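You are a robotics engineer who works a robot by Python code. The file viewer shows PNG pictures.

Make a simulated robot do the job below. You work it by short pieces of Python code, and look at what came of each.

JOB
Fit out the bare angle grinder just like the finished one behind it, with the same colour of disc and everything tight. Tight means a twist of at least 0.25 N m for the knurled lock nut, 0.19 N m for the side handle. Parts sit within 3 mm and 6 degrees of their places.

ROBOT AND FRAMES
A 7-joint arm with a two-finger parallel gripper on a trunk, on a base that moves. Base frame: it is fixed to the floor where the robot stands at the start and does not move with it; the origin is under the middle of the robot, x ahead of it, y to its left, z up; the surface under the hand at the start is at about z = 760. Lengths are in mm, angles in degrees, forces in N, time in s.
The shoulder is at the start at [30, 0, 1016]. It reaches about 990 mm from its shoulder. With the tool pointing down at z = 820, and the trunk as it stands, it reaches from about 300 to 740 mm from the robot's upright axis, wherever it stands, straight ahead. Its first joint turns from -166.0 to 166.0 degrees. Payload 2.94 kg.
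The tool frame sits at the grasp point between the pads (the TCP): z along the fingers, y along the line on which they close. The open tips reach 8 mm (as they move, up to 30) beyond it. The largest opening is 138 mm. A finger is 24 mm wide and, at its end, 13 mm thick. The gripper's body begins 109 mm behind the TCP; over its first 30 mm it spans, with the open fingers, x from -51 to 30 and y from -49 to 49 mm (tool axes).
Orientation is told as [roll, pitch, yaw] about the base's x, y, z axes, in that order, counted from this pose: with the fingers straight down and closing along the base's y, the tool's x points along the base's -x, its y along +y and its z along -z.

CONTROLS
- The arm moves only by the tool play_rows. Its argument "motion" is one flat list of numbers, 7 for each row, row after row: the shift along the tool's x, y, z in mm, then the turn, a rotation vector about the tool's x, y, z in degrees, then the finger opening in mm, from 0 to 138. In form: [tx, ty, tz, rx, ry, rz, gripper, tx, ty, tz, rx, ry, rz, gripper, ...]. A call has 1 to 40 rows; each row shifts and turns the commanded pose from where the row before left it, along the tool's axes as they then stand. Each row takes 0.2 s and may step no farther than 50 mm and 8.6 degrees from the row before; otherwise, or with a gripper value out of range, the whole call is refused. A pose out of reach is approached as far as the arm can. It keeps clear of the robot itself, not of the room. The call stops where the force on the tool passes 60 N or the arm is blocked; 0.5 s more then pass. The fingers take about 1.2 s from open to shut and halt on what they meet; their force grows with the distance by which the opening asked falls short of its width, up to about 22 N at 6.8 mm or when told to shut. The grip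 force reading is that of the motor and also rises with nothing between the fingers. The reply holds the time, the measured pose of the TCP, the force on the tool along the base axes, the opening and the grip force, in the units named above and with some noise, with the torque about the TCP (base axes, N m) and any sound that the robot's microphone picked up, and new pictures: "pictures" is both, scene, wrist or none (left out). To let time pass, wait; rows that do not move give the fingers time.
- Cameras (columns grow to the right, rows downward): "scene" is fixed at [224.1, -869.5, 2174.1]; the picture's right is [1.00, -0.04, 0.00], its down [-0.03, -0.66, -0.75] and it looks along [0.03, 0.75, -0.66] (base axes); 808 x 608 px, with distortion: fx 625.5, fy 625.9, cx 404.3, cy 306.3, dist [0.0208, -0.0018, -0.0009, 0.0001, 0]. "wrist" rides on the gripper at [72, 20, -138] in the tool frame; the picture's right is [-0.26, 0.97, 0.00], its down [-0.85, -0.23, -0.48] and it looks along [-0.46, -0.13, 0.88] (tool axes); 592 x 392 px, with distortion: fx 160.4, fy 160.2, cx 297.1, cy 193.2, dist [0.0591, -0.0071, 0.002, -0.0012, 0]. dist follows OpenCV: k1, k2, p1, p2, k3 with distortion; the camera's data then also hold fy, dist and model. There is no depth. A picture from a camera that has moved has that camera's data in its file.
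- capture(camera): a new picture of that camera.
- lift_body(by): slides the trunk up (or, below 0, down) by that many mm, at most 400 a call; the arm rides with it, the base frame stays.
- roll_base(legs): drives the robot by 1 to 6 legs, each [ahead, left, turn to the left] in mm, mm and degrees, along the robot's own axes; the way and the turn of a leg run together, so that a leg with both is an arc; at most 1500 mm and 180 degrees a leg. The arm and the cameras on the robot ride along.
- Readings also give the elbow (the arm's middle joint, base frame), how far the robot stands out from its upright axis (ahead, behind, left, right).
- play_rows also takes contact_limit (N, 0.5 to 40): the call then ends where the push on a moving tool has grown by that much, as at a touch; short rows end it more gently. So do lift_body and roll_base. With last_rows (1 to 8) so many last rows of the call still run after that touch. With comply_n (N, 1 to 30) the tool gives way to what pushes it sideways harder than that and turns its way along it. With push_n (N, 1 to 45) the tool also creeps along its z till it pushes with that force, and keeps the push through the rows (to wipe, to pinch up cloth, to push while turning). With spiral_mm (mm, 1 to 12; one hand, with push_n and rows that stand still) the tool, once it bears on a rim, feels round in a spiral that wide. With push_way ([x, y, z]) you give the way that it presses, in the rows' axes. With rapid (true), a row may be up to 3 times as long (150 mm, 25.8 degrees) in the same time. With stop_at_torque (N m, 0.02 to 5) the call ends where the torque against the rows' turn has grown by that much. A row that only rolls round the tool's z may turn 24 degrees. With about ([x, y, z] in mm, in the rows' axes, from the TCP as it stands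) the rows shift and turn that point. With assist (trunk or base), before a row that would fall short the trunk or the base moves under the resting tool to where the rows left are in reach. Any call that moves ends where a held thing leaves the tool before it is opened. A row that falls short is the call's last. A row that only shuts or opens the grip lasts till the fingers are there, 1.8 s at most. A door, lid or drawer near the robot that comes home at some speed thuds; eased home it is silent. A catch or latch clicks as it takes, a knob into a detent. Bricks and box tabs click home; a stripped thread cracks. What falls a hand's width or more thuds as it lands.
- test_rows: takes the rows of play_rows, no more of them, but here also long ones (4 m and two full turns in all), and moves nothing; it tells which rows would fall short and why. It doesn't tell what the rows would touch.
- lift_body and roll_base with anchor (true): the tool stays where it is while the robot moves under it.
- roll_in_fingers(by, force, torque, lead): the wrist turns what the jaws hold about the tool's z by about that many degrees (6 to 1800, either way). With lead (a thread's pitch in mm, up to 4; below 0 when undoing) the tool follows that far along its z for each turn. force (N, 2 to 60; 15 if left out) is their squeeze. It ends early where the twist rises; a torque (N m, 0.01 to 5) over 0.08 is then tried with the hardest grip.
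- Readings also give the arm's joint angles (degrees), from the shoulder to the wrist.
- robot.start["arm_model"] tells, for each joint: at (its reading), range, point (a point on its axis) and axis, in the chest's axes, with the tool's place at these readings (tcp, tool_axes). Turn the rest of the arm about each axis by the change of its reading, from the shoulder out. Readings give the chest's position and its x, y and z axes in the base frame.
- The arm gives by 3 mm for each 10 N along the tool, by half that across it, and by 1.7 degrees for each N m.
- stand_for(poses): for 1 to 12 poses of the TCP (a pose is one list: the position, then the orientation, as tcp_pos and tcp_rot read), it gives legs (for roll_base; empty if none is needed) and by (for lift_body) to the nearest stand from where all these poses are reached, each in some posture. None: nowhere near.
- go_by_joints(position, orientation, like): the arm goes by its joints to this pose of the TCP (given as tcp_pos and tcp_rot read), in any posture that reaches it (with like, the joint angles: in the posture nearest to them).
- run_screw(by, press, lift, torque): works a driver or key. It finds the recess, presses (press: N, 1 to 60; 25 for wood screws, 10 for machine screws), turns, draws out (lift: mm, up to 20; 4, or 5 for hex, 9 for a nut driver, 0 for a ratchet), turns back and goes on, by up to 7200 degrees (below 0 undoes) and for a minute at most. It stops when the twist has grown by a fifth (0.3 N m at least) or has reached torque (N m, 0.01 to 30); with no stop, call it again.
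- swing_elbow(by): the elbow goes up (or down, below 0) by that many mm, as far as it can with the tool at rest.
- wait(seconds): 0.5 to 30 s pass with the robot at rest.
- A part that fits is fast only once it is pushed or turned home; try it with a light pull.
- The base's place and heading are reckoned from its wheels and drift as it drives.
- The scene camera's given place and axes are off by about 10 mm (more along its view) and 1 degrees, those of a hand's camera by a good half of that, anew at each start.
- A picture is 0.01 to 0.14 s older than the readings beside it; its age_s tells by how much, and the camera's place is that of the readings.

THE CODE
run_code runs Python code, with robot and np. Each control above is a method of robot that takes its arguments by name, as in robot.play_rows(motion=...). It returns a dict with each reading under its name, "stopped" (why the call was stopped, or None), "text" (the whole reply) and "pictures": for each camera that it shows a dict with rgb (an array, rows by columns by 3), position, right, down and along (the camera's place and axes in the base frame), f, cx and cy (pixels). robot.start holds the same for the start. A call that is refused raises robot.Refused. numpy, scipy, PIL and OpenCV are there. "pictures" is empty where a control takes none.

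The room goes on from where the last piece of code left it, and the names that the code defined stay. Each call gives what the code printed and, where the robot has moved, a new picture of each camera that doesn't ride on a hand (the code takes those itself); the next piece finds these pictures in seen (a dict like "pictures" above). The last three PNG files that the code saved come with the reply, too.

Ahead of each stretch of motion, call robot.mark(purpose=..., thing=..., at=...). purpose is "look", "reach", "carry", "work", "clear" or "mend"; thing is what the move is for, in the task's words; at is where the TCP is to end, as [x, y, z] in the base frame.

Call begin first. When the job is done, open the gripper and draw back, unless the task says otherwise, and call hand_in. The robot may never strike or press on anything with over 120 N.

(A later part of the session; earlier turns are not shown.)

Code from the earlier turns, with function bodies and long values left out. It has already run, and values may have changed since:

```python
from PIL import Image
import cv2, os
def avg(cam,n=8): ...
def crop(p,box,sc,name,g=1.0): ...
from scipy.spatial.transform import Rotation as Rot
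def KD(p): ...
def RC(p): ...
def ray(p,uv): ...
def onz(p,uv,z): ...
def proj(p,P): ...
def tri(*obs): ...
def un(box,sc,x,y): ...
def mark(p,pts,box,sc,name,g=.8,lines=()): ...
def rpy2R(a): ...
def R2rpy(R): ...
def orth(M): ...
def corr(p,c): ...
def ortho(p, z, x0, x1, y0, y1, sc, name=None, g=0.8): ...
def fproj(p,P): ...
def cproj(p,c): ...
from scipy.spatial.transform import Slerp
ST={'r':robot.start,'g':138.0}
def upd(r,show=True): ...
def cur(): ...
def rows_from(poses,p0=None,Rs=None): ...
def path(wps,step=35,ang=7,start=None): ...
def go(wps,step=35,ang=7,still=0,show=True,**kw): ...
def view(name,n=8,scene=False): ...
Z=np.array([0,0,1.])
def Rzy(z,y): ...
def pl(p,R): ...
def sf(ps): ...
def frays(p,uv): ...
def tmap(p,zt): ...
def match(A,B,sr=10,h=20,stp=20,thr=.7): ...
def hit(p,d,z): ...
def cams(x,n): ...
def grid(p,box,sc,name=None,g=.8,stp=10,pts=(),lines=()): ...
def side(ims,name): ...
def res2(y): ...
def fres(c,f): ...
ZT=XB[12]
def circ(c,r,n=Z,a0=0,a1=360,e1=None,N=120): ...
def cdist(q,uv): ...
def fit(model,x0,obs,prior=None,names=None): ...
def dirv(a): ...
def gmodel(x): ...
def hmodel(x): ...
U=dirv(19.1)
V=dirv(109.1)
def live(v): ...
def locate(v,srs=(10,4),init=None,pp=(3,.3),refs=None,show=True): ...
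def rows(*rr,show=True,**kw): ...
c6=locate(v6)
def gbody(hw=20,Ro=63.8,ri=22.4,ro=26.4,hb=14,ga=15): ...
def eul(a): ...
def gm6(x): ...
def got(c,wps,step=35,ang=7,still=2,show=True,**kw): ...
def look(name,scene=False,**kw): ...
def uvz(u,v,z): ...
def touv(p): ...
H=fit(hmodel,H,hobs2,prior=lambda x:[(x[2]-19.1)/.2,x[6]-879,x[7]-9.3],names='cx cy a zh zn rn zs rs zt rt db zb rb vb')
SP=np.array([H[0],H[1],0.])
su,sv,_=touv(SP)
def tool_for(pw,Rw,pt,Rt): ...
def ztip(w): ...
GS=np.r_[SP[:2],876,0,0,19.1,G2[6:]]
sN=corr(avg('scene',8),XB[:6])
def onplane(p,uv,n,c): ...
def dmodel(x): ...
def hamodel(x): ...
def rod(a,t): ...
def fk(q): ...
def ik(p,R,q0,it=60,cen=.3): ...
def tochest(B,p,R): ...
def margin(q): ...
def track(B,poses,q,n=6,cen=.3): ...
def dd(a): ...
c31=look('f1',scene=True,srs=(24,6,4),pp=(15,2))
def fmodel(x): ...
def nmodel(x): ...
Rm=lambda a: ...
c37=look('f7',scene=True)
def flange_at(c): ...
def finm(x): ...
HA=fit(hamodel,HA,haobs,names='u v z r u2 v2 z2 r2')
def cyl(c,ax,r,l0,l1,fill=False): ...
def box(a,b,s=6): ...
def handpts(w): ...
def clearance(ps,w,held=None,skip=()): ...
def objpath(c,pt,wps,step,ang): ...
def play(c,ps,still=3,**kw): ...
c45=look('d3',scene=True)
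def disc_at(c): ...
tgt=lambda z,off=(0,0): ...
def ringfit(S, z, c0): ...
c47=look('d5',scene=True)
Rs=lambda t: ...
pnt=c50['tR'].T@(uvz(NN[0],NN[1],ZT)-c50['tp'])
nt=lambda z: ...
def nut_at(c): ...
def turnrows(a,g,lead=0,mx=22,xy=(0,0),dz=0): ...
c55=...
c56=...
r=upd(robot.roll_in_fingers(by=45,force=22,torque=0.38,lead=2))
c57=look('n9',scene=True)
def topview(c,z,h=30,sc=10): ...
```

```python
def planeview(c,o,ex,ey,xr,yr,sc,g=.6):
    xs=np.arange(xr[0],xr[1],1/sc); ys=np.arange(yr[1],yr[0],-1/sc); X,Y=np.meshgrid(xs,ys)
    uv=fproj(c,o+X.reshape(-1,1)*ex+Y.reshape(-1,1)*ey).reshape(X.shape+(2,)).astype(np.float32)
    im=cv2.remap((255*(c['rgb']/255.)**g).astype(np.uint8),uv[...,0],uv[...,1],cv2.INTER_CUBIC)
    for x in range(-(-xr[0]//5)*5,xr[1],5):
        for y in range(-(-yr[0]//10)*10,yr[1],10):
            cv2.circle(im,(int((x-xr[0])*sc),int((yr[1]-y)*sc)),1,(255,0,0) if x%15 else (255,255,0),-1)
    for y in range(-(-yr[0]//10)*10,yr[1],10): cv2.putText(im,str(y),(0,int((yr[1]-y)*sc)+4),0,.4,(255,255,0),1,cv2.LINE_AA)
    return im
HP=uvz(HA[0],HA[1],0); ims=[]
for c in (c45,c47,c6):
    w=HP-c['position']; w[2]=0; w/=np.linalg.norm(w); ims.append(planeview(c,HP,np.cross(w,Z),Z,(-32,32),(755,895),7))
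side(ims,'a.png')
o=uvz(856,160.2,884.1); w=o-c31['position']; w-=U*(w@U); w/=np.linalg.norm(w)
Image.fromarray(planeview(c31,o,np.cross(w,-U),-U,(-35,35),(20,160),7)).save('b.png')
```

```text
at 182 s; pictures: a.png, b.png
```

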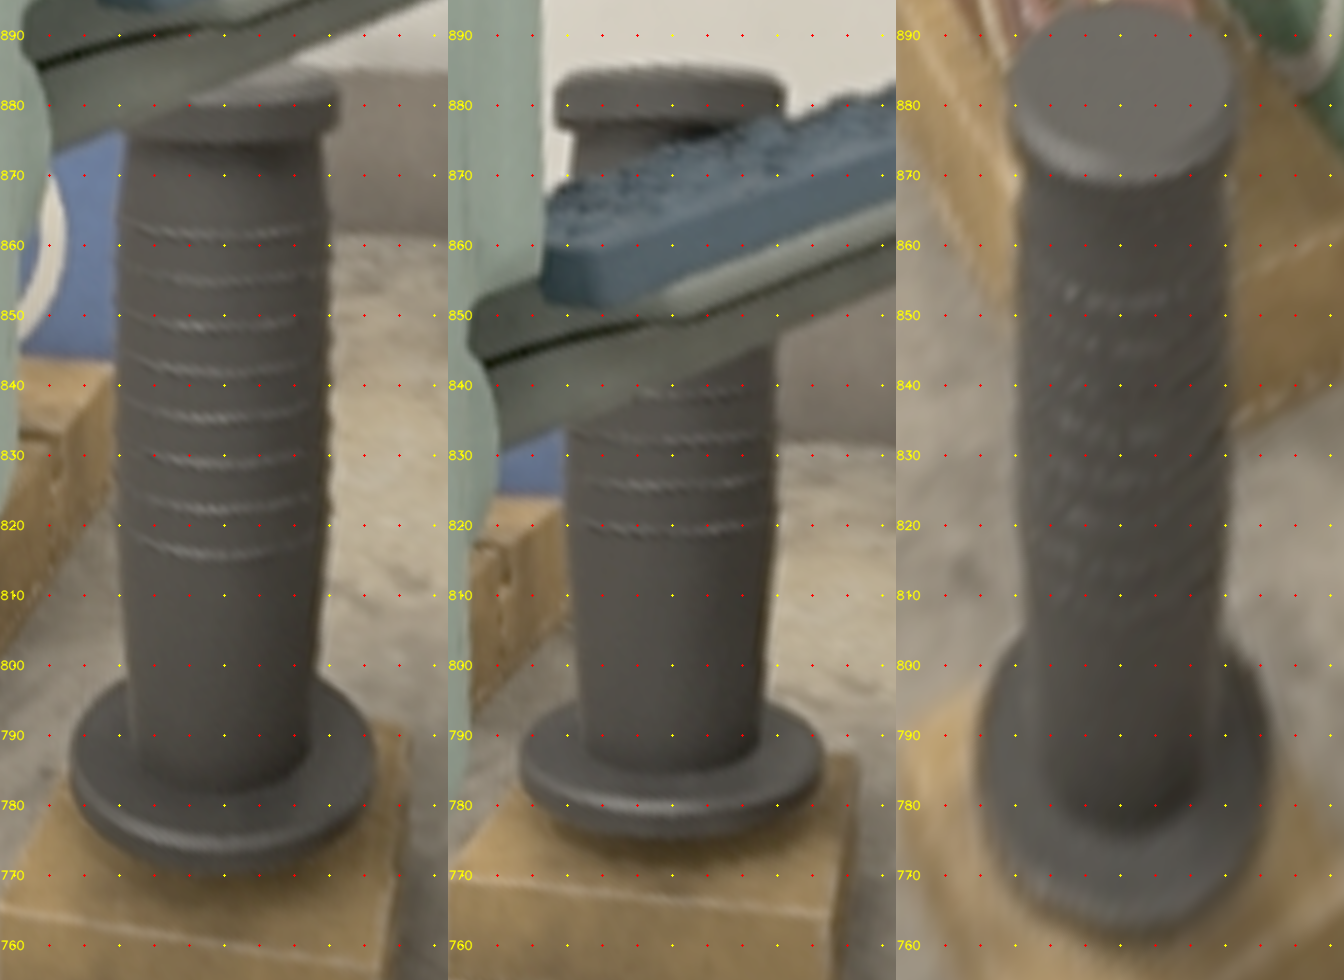

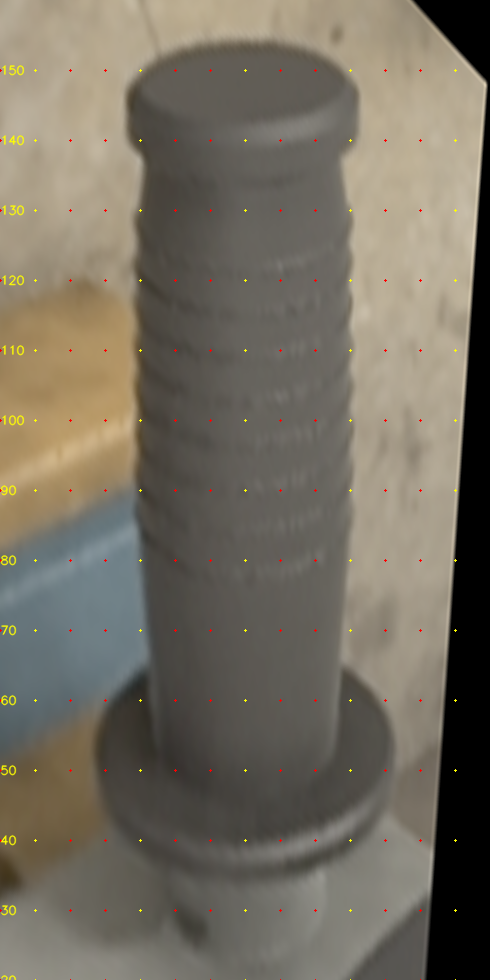

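```python
print('cabinet',touv(onz(sN,(145,570),0)),touv(onz(sN,(30,453),900)),'edge',[touv(onz(c37,q,ZT)).round(1) for q in[(425,1.5),(553,29.5)]],[touv(onz(c6,q,ZT)).round(1) for q in[(252,71.5),(436,0.5),(142,108.5)]])
HO=uvz(su-47.2,sv,832.9)
for ub in(-60,-100,-150,-200):
    B=(ub,-74,19.6,0)
    for nm,Rh in(('up',Rzy(U,-V)),('right',Rzy(U,-Z))):
        seq=[(uvz(561-202+ub,260,875),rpy2R([0,0,109])),(uvz(395,sv,833),Rh),(uvz(469,sv,833),Rh)]
        print(ub,nm,[(q.round().tolist(),round(e,1)) for q,e,P in track(B,seq,np.array([-45,22,-8,106,0,53,-40.]),n=10,cen=.05)][1:])
```

```text
cabinet [-556.82  392.53    0.  ] [-578.18  262.22  900.  ] edge [array([363.5, 268.4, 762.4]), array([363. , 454.2, 762.4])] [array([364.5, -41.2, 762.4]), array([362.8, 230.8, 762.4]), array([ 367.6, -246.6,  762.4])]
-60 up [([-91.0, 68.0, -33.0, 139.0, -115.0, 68.0, 32.0], np.float64(0.0)), ([-85.0, 72.0, -41.0, 131.0, -124.0, 63.0, 33.0], np.float64(0.0))]
-60 right [([-88.0, 67.0, -31.0, 139.0, -115.0, 71.0, 120.0], np.float64(0.0)), ([-79.0, 68.0, -35.0, 131.0, -125.0, 69.0, 119.0], np.float64(0.0))]
-100 up [([-87.0, 70.0, -37.0, 135.0, -120.0, 66.0, 32.0], np.float64(0.0)), ([-80.0, 73.0, -43.0, 126.0, -128.0, 61.0, 33.0], np.float64(0.0))]
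-100 right [([-82.0, 67.0, -32.0, 135.0, -121.0, 71.0, 119.0], np.float64(0.0)), ([-73.0, 68.0, -36.0, 126.0, -130.0, 68.0, 117.0], np.float64(0.0))]
-150 up [([-82.0, 72.0, -41.0, 129.0, -126.0, 64.0, 32.0], np.float64(0.0)), ([-75.0, 75.0, -46.0, 119.0, -132.0, 58.0, 33.0], np.float64(0.0))]
-150 right [([-112.0, 116.0, -68.0, 129.0, 31.0, -21.0, 3.0], np.float64(0.0)), ([-89.0, 94.0, -62.0, 119.0, 47.0, -40.0, -36.0], np.float64(0.0))]
-200 up [([-77.0, 73.0, -44.0, 123.0, -131.0, 60.0, 32.0], np.float64(0.0)), ([-70.0, 77.0, -48.0, 111.0, -135.0, 54.0, 32.0], np.float64(0.0))]
-200 right [([-102.0, 114.0, -71.0, 123.0, 34.0, -25.0, -4.0], np.float64(0.0)), ([-80.0, 92.0, -62.0, 111.0, 45.0, -41.0, -40.0], np.float64(0.0))]
at 182 s; pictures: none, as the robot has not moved
```

```python
ST['g']=61.
RH=rpy2R([0,0,19.1]); HG=HP+830.5*Z
robot.mark(purpose='reach',thing='side handle',at=list(HG))
ps=path([(c57['tp']+28*Z,rpy2R([0,0,-66]),61),(uvz(562,215,955),rpy2R([0,0,0]),46),(HP+926*Z,RH,46)],22,7.5,start=(c57['tp'],c57['tR']))
print(clearance(ps[3:]+[(HG,RH,46)],46))
play(c57,ps)
c58=look('h0')
mark(c58,[],(225,100,365,240),7,'a.png',.7,list(hamodel(HA).values())+[circ(HP+786*Z,21.6)]);
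```

```text
{'hand-red': (24, 11), 'hand-rack': (21, 11), 'hand-handle': (6, 11), 'hand-guard': (36, 0), 'hand-spindle': (22, 2), 'hand-disc': (23, 11), 'hand-bench': 40}
t 185.9 pos [444.8, 433.0, 925.8] rot [0.2, 0.0, 19.4] F [-0.3, 0.0, -0.1] M [0.03, 0.02, -0.02] w 46.0 gf 0.0 stop None {'mean force': [-0.17, -0.01, -0.06], "joints allow a turn about the tool's z of": [180.0, -270.0]}
h0 n 2940 rms 0.31 tool [445.32 430.01 925.95] [ 0.19 -0.   19.21] minus reading [ 0.52 -2.99  0.15] [-0.   -0.01 -0.19]
at 186 s; pictures: scene, a.png
```

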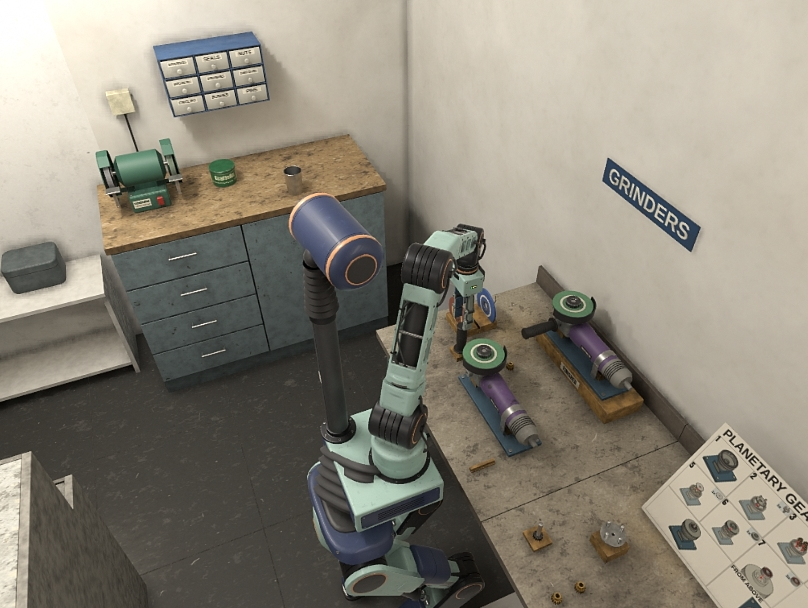

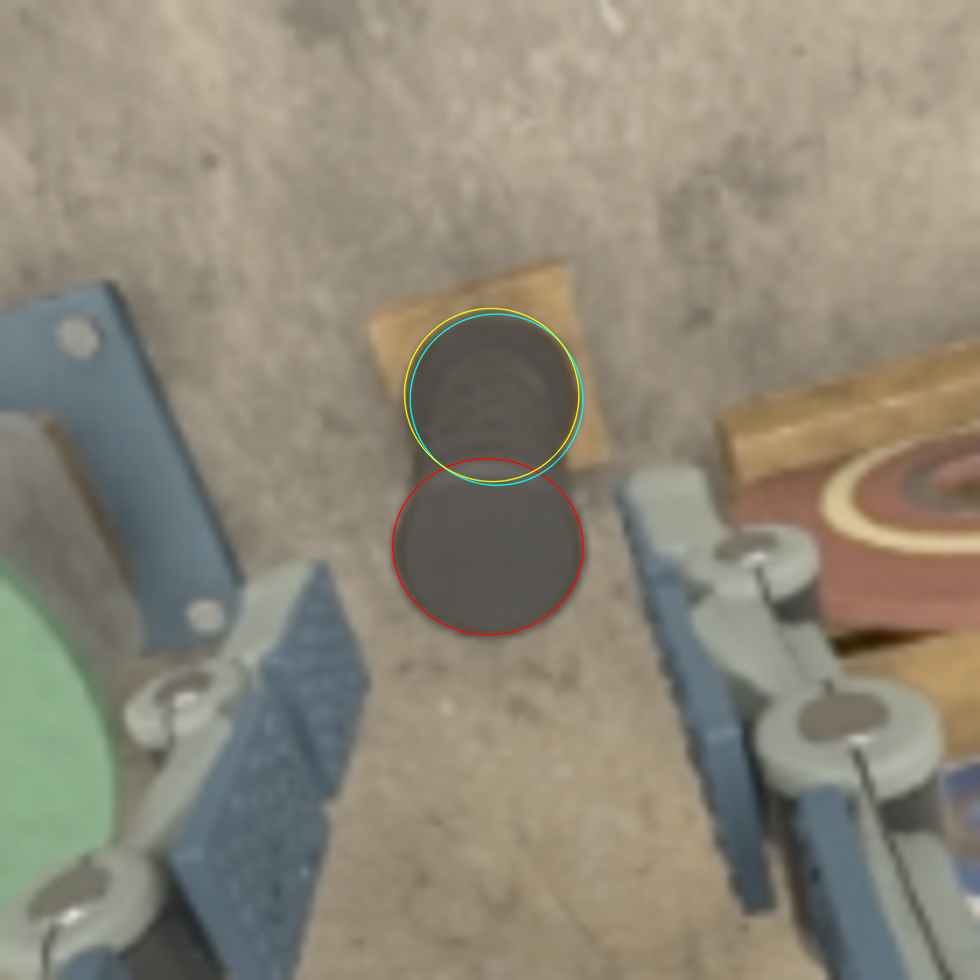

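```python
got(c58,[(HP+895*Z,RH,46),(HG+.5*Z,RH,46)],step=14,still=3)
c59=look('h1'); print(c59['tR'].T@(HG-c59['tp']))
mark(c59,[],(225,140,365,290),7,'a.png',.7,[hamodel(HA)['t'],circ(HP+786*Z,21.6)]);
```

```text
t 188.2 pos [445.2, 431.2, 830.8] rot [0.2, 0.0, 19.3] F [-0.6, 0.4, 0.1] M [0.02, 0.01, 0.01] w 46.0 gf 0.0 stop None {'mean force': [0.2, -0.24, -0.22], "joints allow a turn about the tool's z of": [180.0, -270.0]}
h1 n 1133 rms 0.32 tool [445.52 429.15 831.42] [ 0.27  0.04 19.14] minus reading [ 0.32 -2.05  0.62] [ 0.05  0.06 -0.16]
[0.16 0.66 0.93]
at 188 s; pictures: scene, a.png
```

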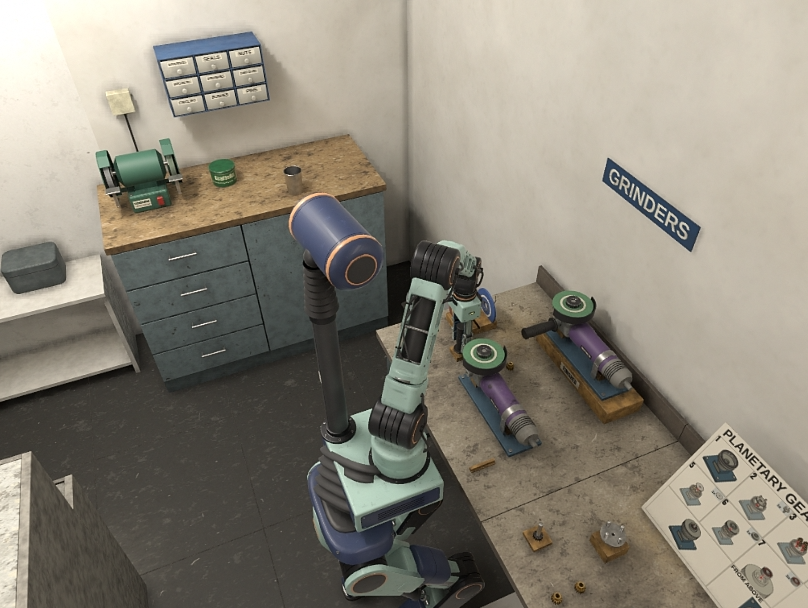

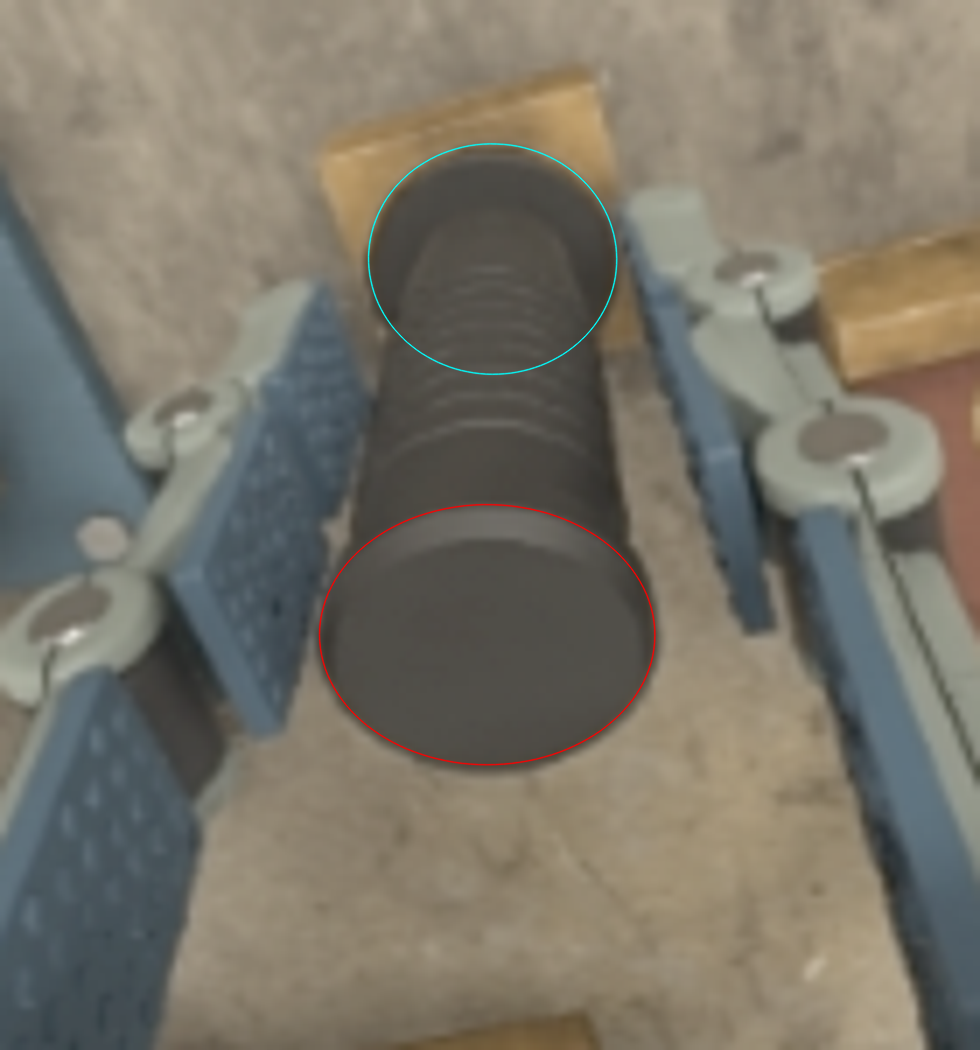

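```python
rows([0,.5,1,0,0,0,38],[0,0,0,0,0,0,38],[0,0,0,0,0,0,0],*[[0,0,0,0,0,0,0]]*2)
c60=look('h2'); pht=c60['tR'].T@(HP+782.8*Z-c60['tp']); print('flange face in tool',pht)
robot.mark(purpose='carry',thing='side handle',at=list(HO-55*U))
rows([0,0,-3,0,0,0,0],[0,0,-6,0,0,0,0],*[[0,0,-10,0,0,0,0]]*3,[0,0,-5,0,0,0,0],*[[0,0,0,0,0,0,0]]*3)
c61=look('h3',scene=True)
side([mark(c60,[],(245,145,345,265),6,None,.7,[hamodel(HA)['t'],circ(HP+786*Z,21.6)]),mark(c61,[],(245,145,345,265),6,None,.7)],'a.png')
```

```text
t 189.6 pos [444.9, 432.6, 829.4] rot [-0.4, 0.2, 19.4] F [-0.4, 0.5, 0.7] M [-0.01, 0.0, -0.01] w 30.4 gf 21.9 stop None {'mean force': [0.28, 0.01, 0.35], "joints allow a turn about the tool's z of": [180.0, -270.0]}
h2 n 1065 rms 0.32 tool [445.52 430.11 830.4 ] [-0.23  0.26 19.14] minus reading [ 0.62 -2.49  1.  ] [ 0.14  0.11 -0.26]
flange face in tool [ 0.26 -0.06 47.61]
t 191.5 pos [445.2, 431.6, 873.4] rot [-0.4, 0.2, 19.4] F [0.4, 0.4, -1.2] M [-0.01, -0.03, 0.0] w 30.4 gf 21.8 stop None {'mean force': [-0.24, 0.06, -1.3], "joints allow a turn about the tool's z of": [180.0, -270.0]}
h3 n 1980 rms 0.3 tool [445.5  430.14 874.16] [-0.3   0.22 19.14] minus reading [ 0.3  -1.46  0.76] [ 0.09  0.05 -0.26]
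at 192 s; pictures: scene, a.png
```

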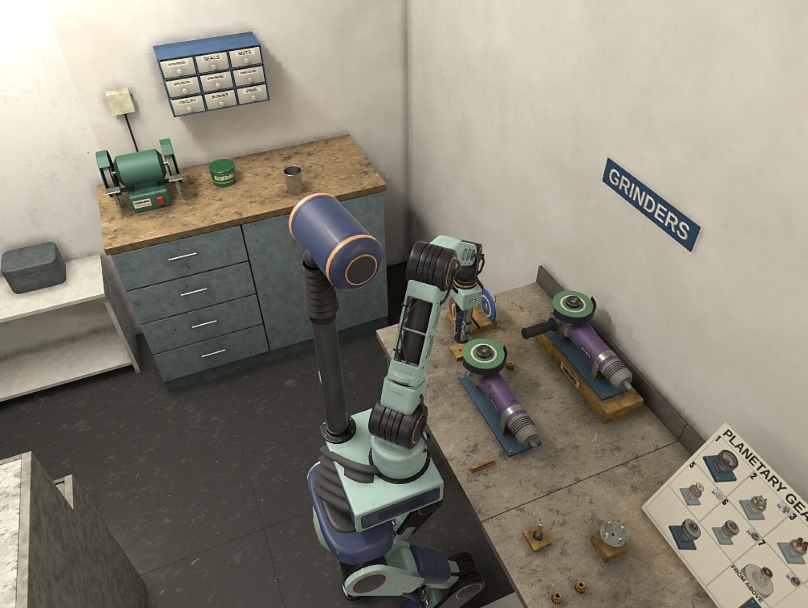

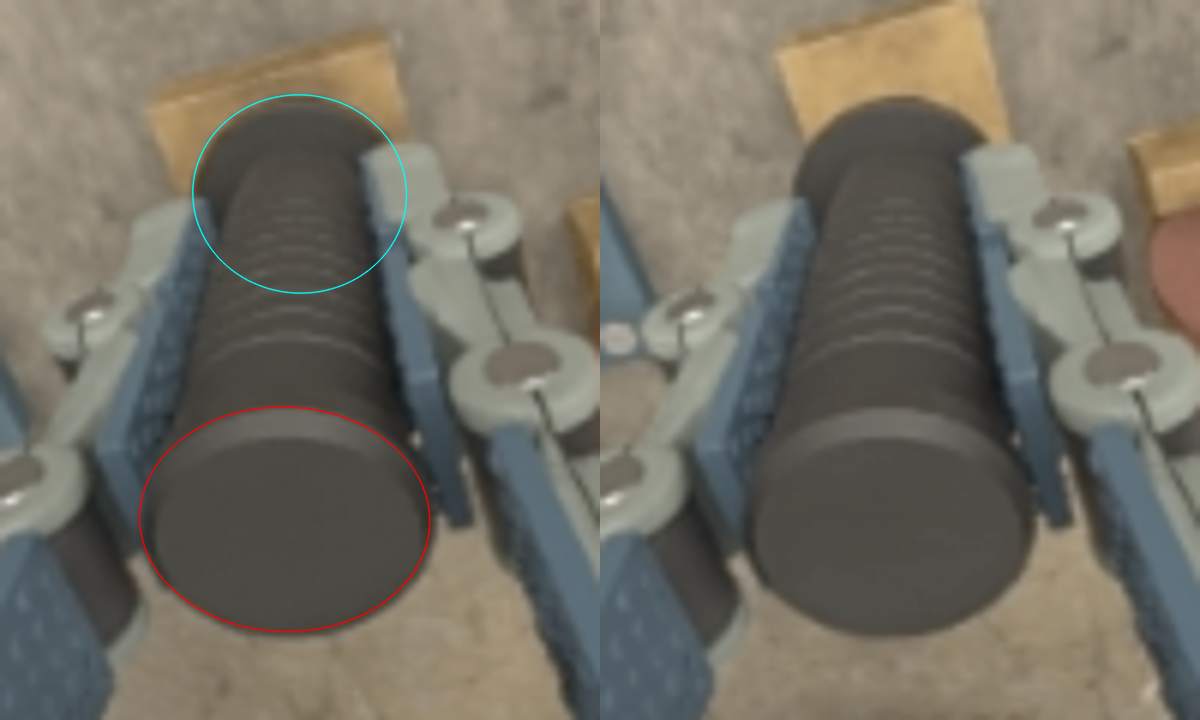

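```python
r=upd(robot.roll_base(legs=[[-330,0,0]])); print(r['robot x, y, heading'],r['joint angles'])
r=upd(robot.wait(seconds=.5))
c62=look('h4',scene=True,srs=(24,6,4),pp=(15,2))
CH=np.array(r['chest position']); CR=orth(np.array(r['chest axes']).T)
dR=c62['tR']@c62['R'].T; dyaw=np.degrees(Rot.from_matrix(dR).as_rotvec())[2]; dR=eul([0,0,dyaw]); dt=c62['tp']-dR@c62['tcp']
def w2c(p,R): return CR.T@(dR.T@(p-dt)-CH),CR.T@dR.T@R
def c2w(p,R): return dR@(CR@p+CH)+dt,dR@CR@R
RI=Rzy(U,Z); PV=HO-(47.6+75)*U
qa=np.array(r['joint angles'])
for seed in([-85,70,-37,135,-120,66,-58],[-60,60,0,130,-120,80,-58],[-40,55,0,130,0,-70,150],[-20,60,30,130,0,-70,100]):
    q,e,P=ik(*w2c(PV,RI),seed,60,.03); print(q.round(),round(e,1),P[3].round())
crop(c62,(0,0,592,392),2,'a.png',.8)
```

```text
t 193.8 pos [136.7, 320.6, 874.8] rot [0.0, -0.2, 19.2] F [-0.4, 0.1, -1.4] M [0.01, -0.02, 0.02] w 30.4 gf 22.3 stop None {}
[-99.3, -116.4, 19.6] [-41.2, 23.5, 4.5, 104.2, -2.4, 52.3, 47.0]
t 194.3 pos [136.6, 319.8, 874.0] rot [0.0, -0.2, 19.2] F [-0.9, -0.2, -0.6] M [-0.01, 0.02, -0.01] w 30.4 gf 21.4 stop None {'mean force': [0.07, -0.22, -0.84]}
h4 n 1245 rms 0.31 tool [136.75 321.4  874.24] [-0.03 -0.22 19.06] minus reading [0.15 1.6  0.24] [-0.02 -0.03 -0.14]
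[ -85.   71.  -39.  131. -123.   64.  -58.] 0.0 [ 84. 346.  92.]
[ -67.   61.  -22.  131. -128.   80.  -70.] 0.0 [173. 298. 146.]
[-63.  60. -19. 131.  51. -83. 108.] 0.0 [190. 286. 153.]
[ -33.   58.    9.  131.   39. -102.   89.] 0.0 [297. 181. 164.]
at 194 s; pictures: scene, a.png
```

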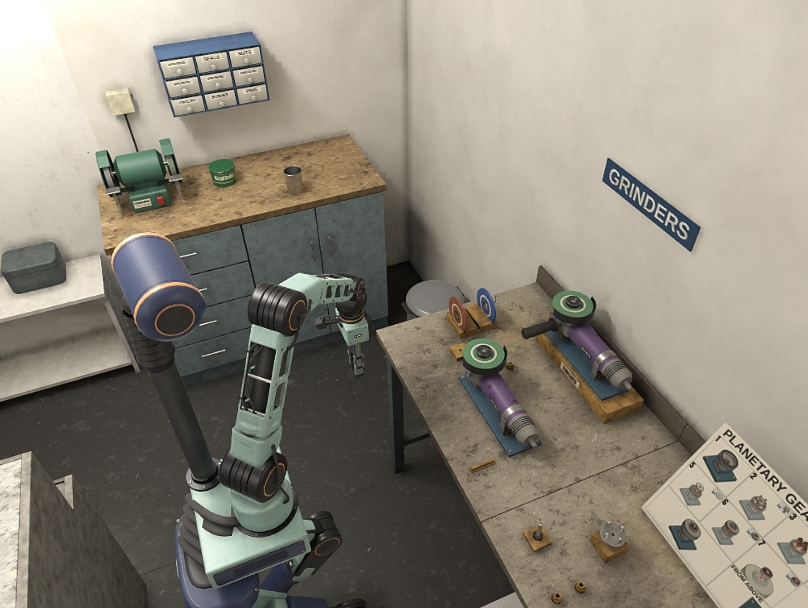

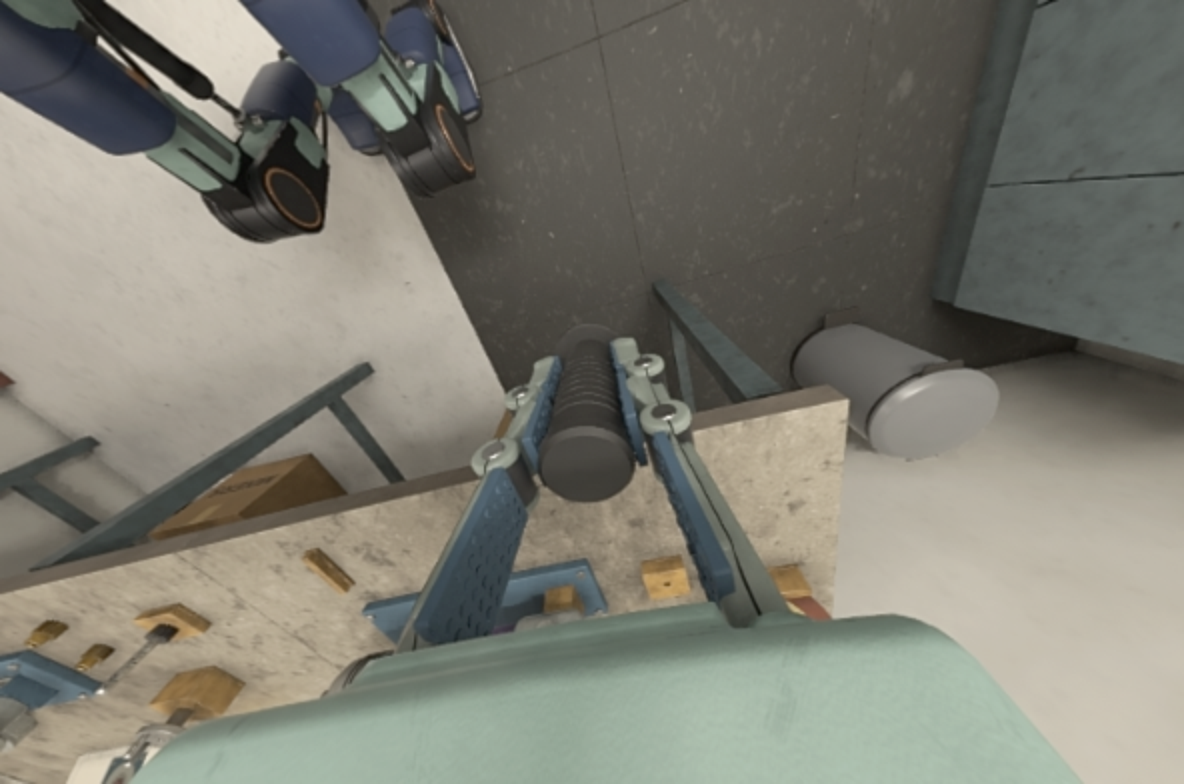

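```python
def Rroll(a):  # a: camera's angle from straight up, + toward the right
    return Rzy(U,-V)@Rot.from_rotvec([0,0,np.radians(a)]).as_matrix()
hpts=np.vstack([cyl([0,0,0],Z,22,42,48),cyl([0,0,0],Z,4,48,68)])
RI=Rroll(35); PV=HO-(47.6+85)*U+15*Z
for seed in([-63,60,-19,131,51,-83,-125],[-50,58,-6,131,45,-92,-130]):
    qb,e,P=ik(*w2c(PV,RI),seed,60,0); print(qb.round(),round(e,1))
    ps=[(*c2w(*fk(qa+(qb-qa)*t)[:2]),0) for t in np.linspace(0,1,21)]
    print(np.array([touv(p+66*R[:,2]) for p,R,_ in ps[::2]]).round().T); print(clearance(ps,30,hpts,skip=('handle',)))
    print('end',ik(*w2c(HO-47.6*U,RI),qb,60,0)[0].round())
print(R2rpy(RI))
```

```text
[ -65.   57.  -19.  134.   52.  -83. -128.] 0.0
[[234. 245. 264. 290. 322. 357. 392. 422. 444. 454. 448.]
 [258. 299. 329. 344. 343. 326. 295. 253. 208. 165. 131.]
 [809. 769. 736. 711. 692. 684. 687. 704. 737. 786. 848.]]
{'hand-bench': -70, 'held-bench': -83}
end [ -58.   62.  -24.  122.   44.  -76. -130.]
[ -51.   55.   -7.  134.   47.  -92. -135.] 0.0
[[234. 251. 274. 304. 338. 375. 409. 436. 454. 458. 448.]
 [258. 303. 336. 355. 357. 342. 311. 269. 220. 172. 131.]
 [809. 772. 744. 724. 712. 707. 712. 728. 756. 797. 848.]]
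{'hand-bench': -50, 'held-bench': -59}
end [ -46.   58.  -11.  122.   40.  -83. -138.]
[-90.   55.  109.1]
at 194 s; pictures: none, as the robot has not moved
```

```python
for du,dv,dz,pitch in((0,20,110,0),(0,30,150,0),(-30,30,110,0),(-40,30,80,0),(-40,30,70,15),(-20,30,90,15),(-40,50,50,25),(-60,50,40,30)):
    Rm_=Rot.from_rotvec(np.radians(pitch)*V).as_matrix()@RI; pm=PV+du*U+dv*V+dz*Z
    qb,e,P=ik(*w2c(pm,Rm_),[-48,45,-4,128,45,-85,-130],60,0)
    ps=[(*c2w(*fk(qa+(qb-qa)*t)[:2]),0) for t in np.linspace(0,1,21)]
    print((du,dv,dz,pitch),qb.round(),round(e,1),'min z',round(min(p[2] for p,_,_ in ps)),'max v',round(max(p@V for p,_,_ in ps)),clearance(ps,30,hpts,skip=('handle',)))
```

```text
(0, 20, 110, 0) [ -53.   33.   -6.  138.   48.  -82. -149.] 0.0 min z 831 max v 343 {'hand-bench': 48, 'held-bench': 23}
(0, 30, 150, 0) [ -54.   26.   -6.  138.   50.  -78. -155.] 0.0 min z 851 max v 351 {'hand-bench': 85, 'held-bench': 56}
(-30, 30, 110, 0) [ -56.   33.   -4.  140.   53.  -84. -149.] 0.0 min z 831 max v 356 {'hand-bench': 59, 'held-bench': 30}
(-40, 30, 80, 0) [ -56.   39.   -3.  140.   55.  -88. -145.] 0.0 min z 812 max v 358 {'hand-bench': 35, 'held-bench': 5}
(-40, 30, 70, 15) [ -54.   27.   -1.  141.   56.  -68. -155.] 0.0 min z 837 max v 350 {'hand-bench': 78, 'held-bench': 41}
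(-20, 30, 90, 15) [ -52.   24.   -3.  139.   55.  -64. -159.] 0.0 min z 849 max v 346 {'hand-bench': 79, 'held-bench': 53}
(-40, 50, 50, 25) [ -52.   24.   -0.  137.   62.  -55. -164.] 0.0 min z 849 max v 356 {'hand-bench': 84, 'held-bench': 51}
(-60, 50, 40, 30) [ -53.   21.    1.  138.   67.  -50. -167.] 0.0 min z 852 max v 358 {'hand-bench': 115, 'held-bench': 57}
at 194 s; pictures: none, as the robot has not moved
```

```python
RI=Rroll(45); Rm_=Rot.from_rotvec(np.radians(12)*V).as_matrix()@RI; pm=PV-25*U+30*V+85*Z
qb,e,P=ik(*w2c(pm,Rm_),[-50,35,-4,135,50,-75,-140],60,0); print(qb.round())
try:
    r=upd(robot.go_by_joints(position=[float(x) for x in dR.T@(pm-dt)],orientation=[float(x) for x in R2rpy(dR.T@Rm_)],like=[float(x) for x in qb])); print(r['joint angles'])
    p,R=cur(); cc={'tp':dR@p+dt,'tR':dR@R}
    ps=path([(HO-(47.6+72)*U,RI,0)],16,3,start=(cc['tp'],cc['tR']))
    tr=robot.test_rows(motion=rows_from(ps+[(HO-47.6*U,RI,0)],cc['tp'],cc['tR']))['text']; print(tr,clearance(ps,30,hpts,skip=('handle',)))
    if r['stopped'] is None and tr.startswith('every'):
        r=play(cc,ps,still=4); print(r['joint angles'])
    c63=look('h5',scene=True,pp=(4,.3))
    print('flange face',touv(c63['tp']+c63['tR']@pht-HO))
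    crop(c63,(0,0,592,392),2,'a.png',.8); mark(c63,[],(240,100,350,210),9,'b.png',.7,[hmodel(H)['bo'],circ(HO,4,U),gm6(GS)['wo']]); crop(c63['S'],(350,340,500,430),8,'c.png',.7)
except robot.Refused as ex: print('refused',ex)
```

```text
[ -52.   27.   -1.  140.   54.  -69. -145.]
refused it found no way there; nothing moved
at 194 s; pictures: scene
```

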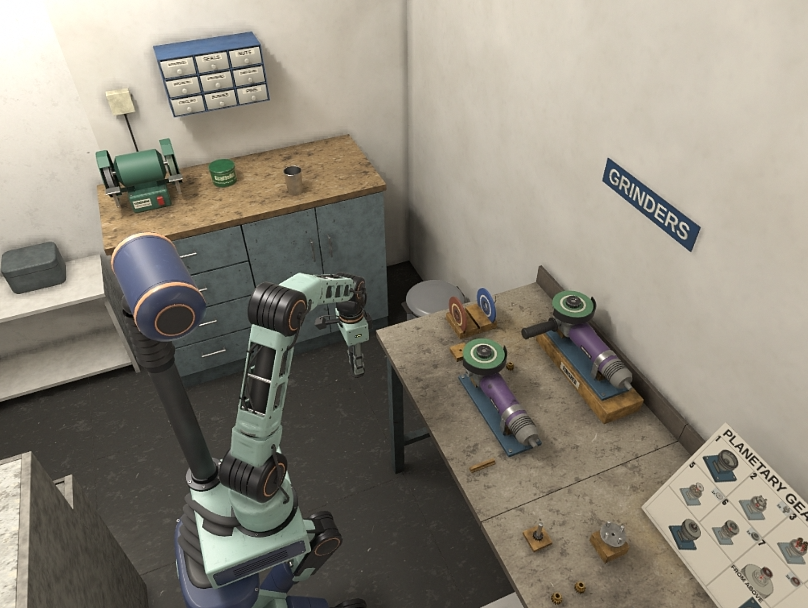

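```python
st=(c62['tp'],c62['tR']); PE=HO-(47.6+72)*U
def sim(ps,q):
    out=[]
    for p,R,_ in ps:
        q,e,P=ik(*w2c(p,R),q,12,0); out.append(q)
    return np.array(out)
for a in(45,90,135,180,-90):
    Re=Rroll(a); sl=Slerp([0,1],Rot.from_matrix([st[1],Re]))
    ps=path([(PE-25*U+30*V+30*Z,sl(.75).as_matrix(),0),(PE,Re,0)],25,6,start=st)
    m=rows_from(ps+[(HO-47.6*U,Re,0)],*st)
    Q=sim(ps,qa)
    print(a,len(ps),robot.test_rows(motion=m)['text'][:200],clearance(ps,30,hpts,skip=('handle',)),Q[-1].round(),'max step',np.abs(np.diff(Q,axis=0)).max(0).round(),'min J6',np.abs(Q[:,5]).min().round())
```

```text
45 26 every row is in reach {'hand-bench': 32, 'held-bench': 49} [ -71.   63.  -27.  131. -127.   77.   67.] max step [2. 4. 2. 3. 6. 3. 3.] min J6 54.0
90 21 every row is in reach {'hand-bench': 30, 'held-bench': 49} [ -73.   64.  -29.  131. -126.   75.  114.] max step [2. 6. 2. 2. 8. 5. 5.] min J6 48.0
135 18 every row is in reach {'hand-bench': 32, 'held-bench': 49} [ -75.   65.  -31.  131. -126.   73.  160.] max step [ 4.  7.  4.  3. 12.  7. 11.] min J6 33.0
180 16 every row is in reach {'hand-bench': 57, 'held-bench': 49} [ -24.   60.   18.  131. -147.  106.  172.] max step [13.  8. 14.  4. 23. 15. 26.] min J6 17.0
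-90 21 every row is in reach {'hand-bench': 30, 'held-bench': 49} [-55.  58. -12. 131.  48. -88. 103.] max step [6. 5. 7. 4. 6. 9. 4.] min J6 2.0
at 194 s; pictures: scene
```

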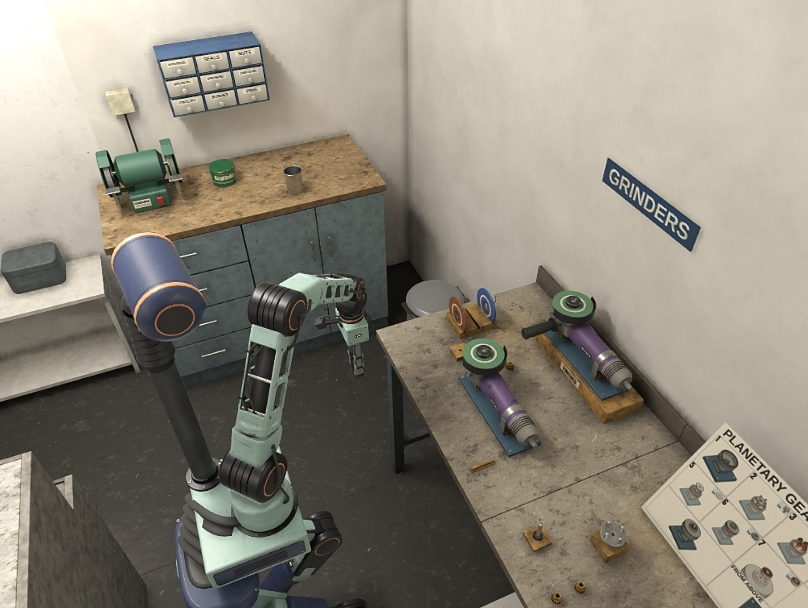

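```python
Re=Rroll(60); sl=Slerp([0,1],Rot.from_matrix([st[1],Re]))
ps=path([(PE-25*U+30*V+35*Z,sl(.75).as_matrix(),0),(PE,Re,0)],25,4.2,start=st)
tot=Rot.from_matrix(st[1].T@Re).magnitude()
ps=[(p,R@Rot.from_rotvec([0,0,np.radians(-120)*Rot.from_matrix(st[1].T@R).magnitude()/tot]).as_matrix(),g) for p,R,g in ps]
RI=Rroll(-60)
m=np.array(rows_from(ps,*st)).reshape(-1,7); print(len(ps),np.linalg.norm(m[:,3:6],axis=1).max(),sim(ps,qa)[-1].round())
tr=robot.test_rows(motion=rows_from(ps+[(HO-47.6*U,RI,0),(HO-47.6*U,Rroll(30),0),(HO-47.6*U,Rroll(125),0)],*st))['text']; cl=clearance(ps,30,hpts,skip=('handle',)); print(tr,cl)
if tr.startswith('every') and len(ps)<=37:
    r=play(c62,ps,still=3); print(r['joint angles'])
    upd(robot.wait(seconds=.5))
    c63=look('h5',scene=True,pp=(4,.3))
    print('flange face',touv(c63['tp']+c63['tR']@pht-HO))
    crop(c63,(0,0,592,392),2,'a.png',.8); mark(c63,[],(240,100,350,210),9,'b.png',.7,[hmodel(H)['bo'],circ(HO,4,U),gm6(GS)['wo']]); crop(c63['S'],(350,340,500,430),8,'c.png',.7)
```

```text
34 7.132081360891036 [ -64.   60.  -20.  131. -129.   82.  -42.]
every row is in reach {'hand-bench': 28, 'held-bench': 49}
t 201.8 pos [331.7, 250.5, 831.9] rot [90.0, 30.3, -70.8] F [0.3, -0.4, -0.6] M [-0.02, 0.02, 0.0] w 30.4 gf 21.4 stop None {'mean force': [0.01, 0.37, -1.15], "joints allow a turn about the tool's z of": [260.0, -170.0]}
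[-63.3, 60.2, -19.9, 131.2, -129.5, 82.4, -41.6]
t 202.3 pos [331.7, 250.4, 831.9] rot [90.0, 30.3, -70.8] F [0.5, 0.8, -0.4] M [0.04, -0.01, 0.01] w 30.4 gf 22.3 stop None {'mean force': [-0.13, -0.31, -1.11]}
h5 n 579 rms 0.19 tool [331.04 252.32 833.52] [ 89.84  30.12 -71.06] minus reading [-0.66  1.92  1.62] [-0.21  0.07 -0.18]
flange face [-72.12  -0.43   0.59]
at 202 s; pictures: scene, a.png, b.png, c.png
```

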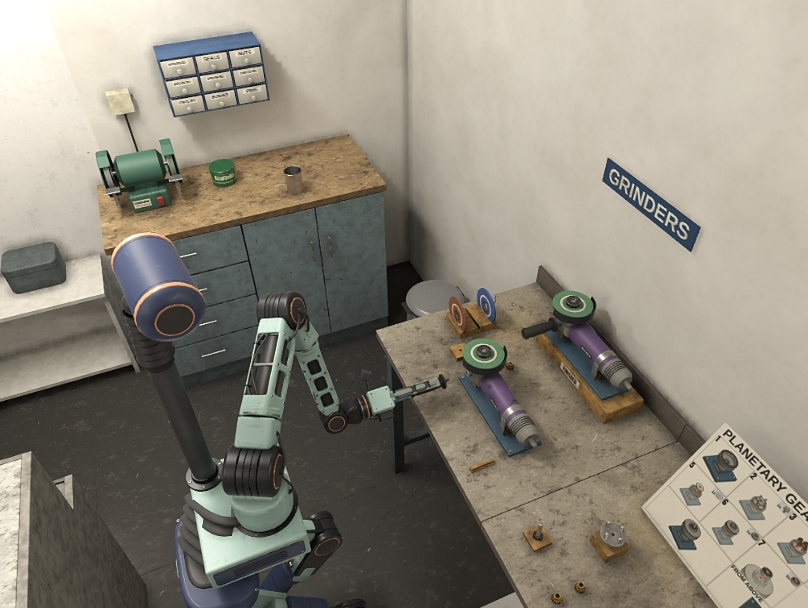

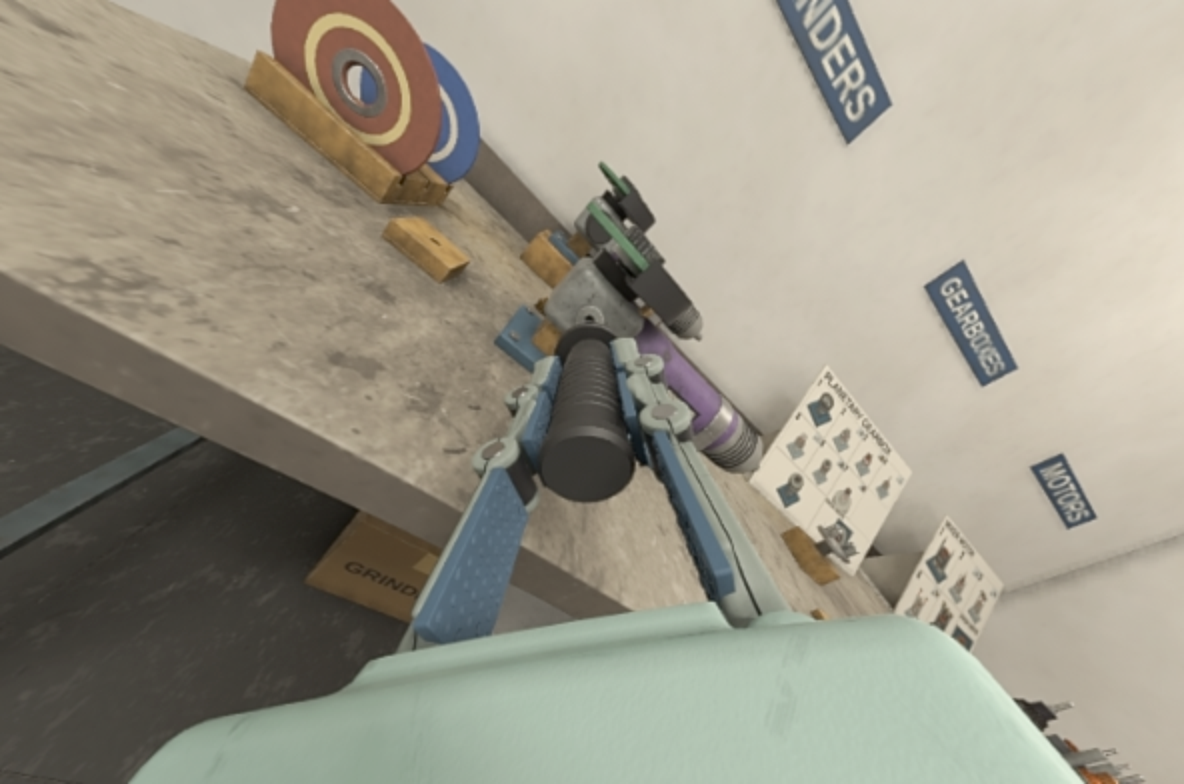

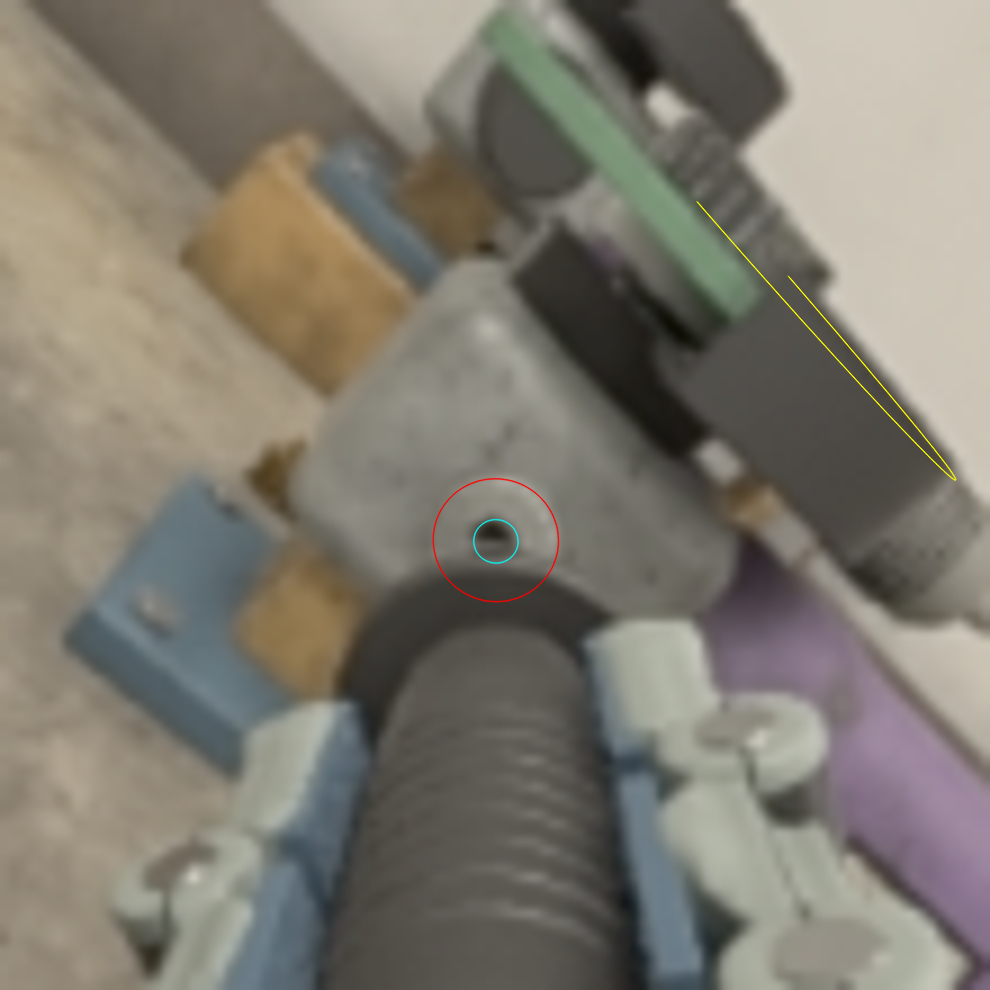

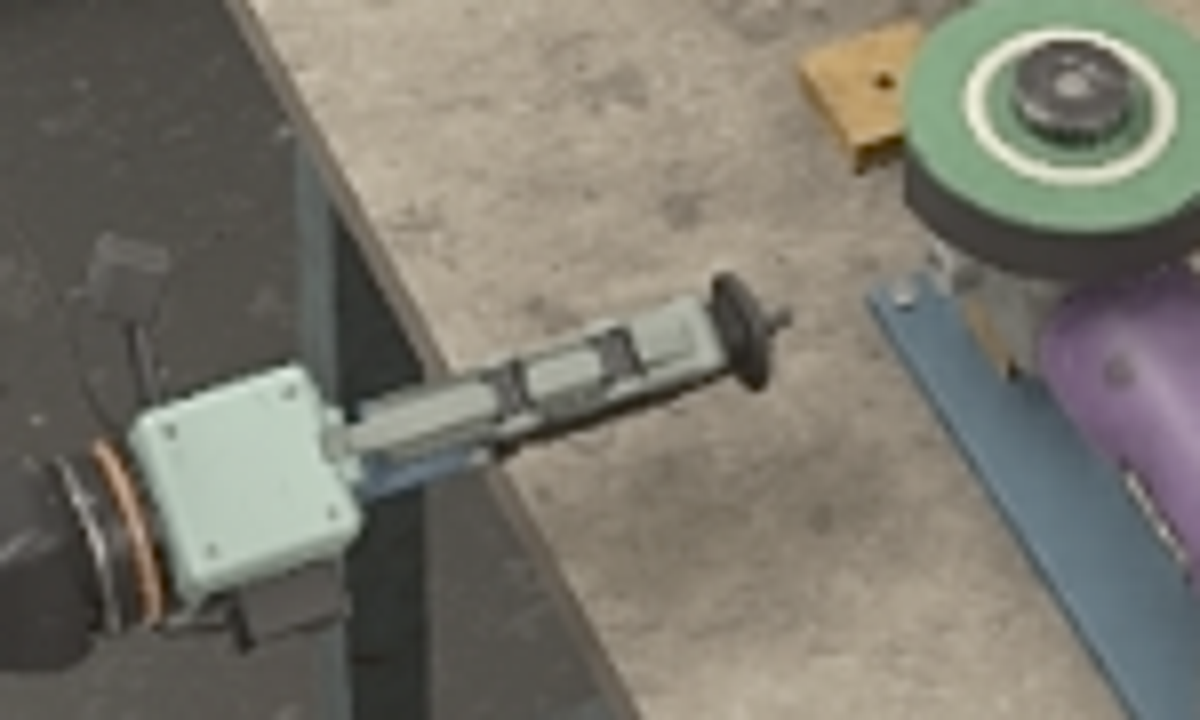

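```python
pht=np.array([.15,0,47.6]); ht=lambda gap,R=None:HO-gap*U-(RI if R is None else R)@pht
def herr(c): 
    e=touv(c['tp']+c['tR']@pht-HO); a=np.degrees(touv(c['tR'][:,2])[1:]); print('flange face',e,'axis tilt (v,z)',a); return e
got(c63,[(ht(22),RI,0)],step=9,still=4)
c64=look('h6',pp=(4,.3)); e=herr(c64)
if np.abs(e[1:]).max()<3:
    got(c64,[(ht(18),RI,0),(ht(2),RI,0)],step=1.1,ang=1,still=0,contact_limit=5)
    upd(robot.wait(seconds=.5))
    c65=look('h7',scene=True,pp=(4,.3)); herr(c65)
    mark(c65,[],(230,100,360,230),8,'b.png',.7,[hmodel(H)['bo'],circ(HO,4,U),gm6(GS)['wo']]); crop(c65['S'],(430,345,500,400),14,'c.png',.7)
```

```text
t 204.6 pos [377.9, 266.6, 831.4] rot [90.0, 30.3, -70.8] F [0.1, 0.0, -0.4] M [-0.01, 0.03, -0.02] w 30.4 gf 22.2 stop None {'mean force': [0.06, -0.05, -0.69], "joints allow a turn about the tool's z of": [260.0, -200.0]}
h6 n 450 rms 0.26 tool [377.41 268.26 833.68] [ 89.84  30.11 -71.08] minus reading [-0.49  1.66  2.28] [-0.23  0.06 -0.2 ]
flange face [-23.09  -0.68   0.74] axis tilt (v,z) [-0.1  -0.13]
t 208.5 pos [390.7, 271.9, 830.6] rot [90.0, 29.4, -70.8] F [-1.1, -0.6, 0.5] M [-0.04, 0.08, 0.01] w 30.4 gf 21.9 stop stopped in row 17: the force on the tool changed by as much as was asked; the commanded pose now lies on the row's line, as far along as the tool got {"joints allow a turn about the tool's z of": [260.0, -200.0], 'stopped in row 17': "the force on the tool changed by as much as was asked; the commanded pose now lies on the row's line, as far along as the tool got"}
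t 209.1 pos [390.7, 271.9, 830.6] rot [90.0, 29.4, -70.8] F [0.6, -0.7, -0.3] M [-0.05, 0.08, -0.01] w 30.4 gf 21.5 stop None {'mean force': [-0.06, -0.25, -0.76]}
h7 n 381 rms 0.27 tool [390.63 273.74 832.42] [ 90.02  29.42 -70.98] minus reading [-0.07  1.84  1.82] [ 0.03 -0.01 -0.19]
flange face [-8.8   0.18 -0.39] axis tilt (v,z) [-0.09  0.02]
at 209 s; pictures: scene, b.png, c.png
```

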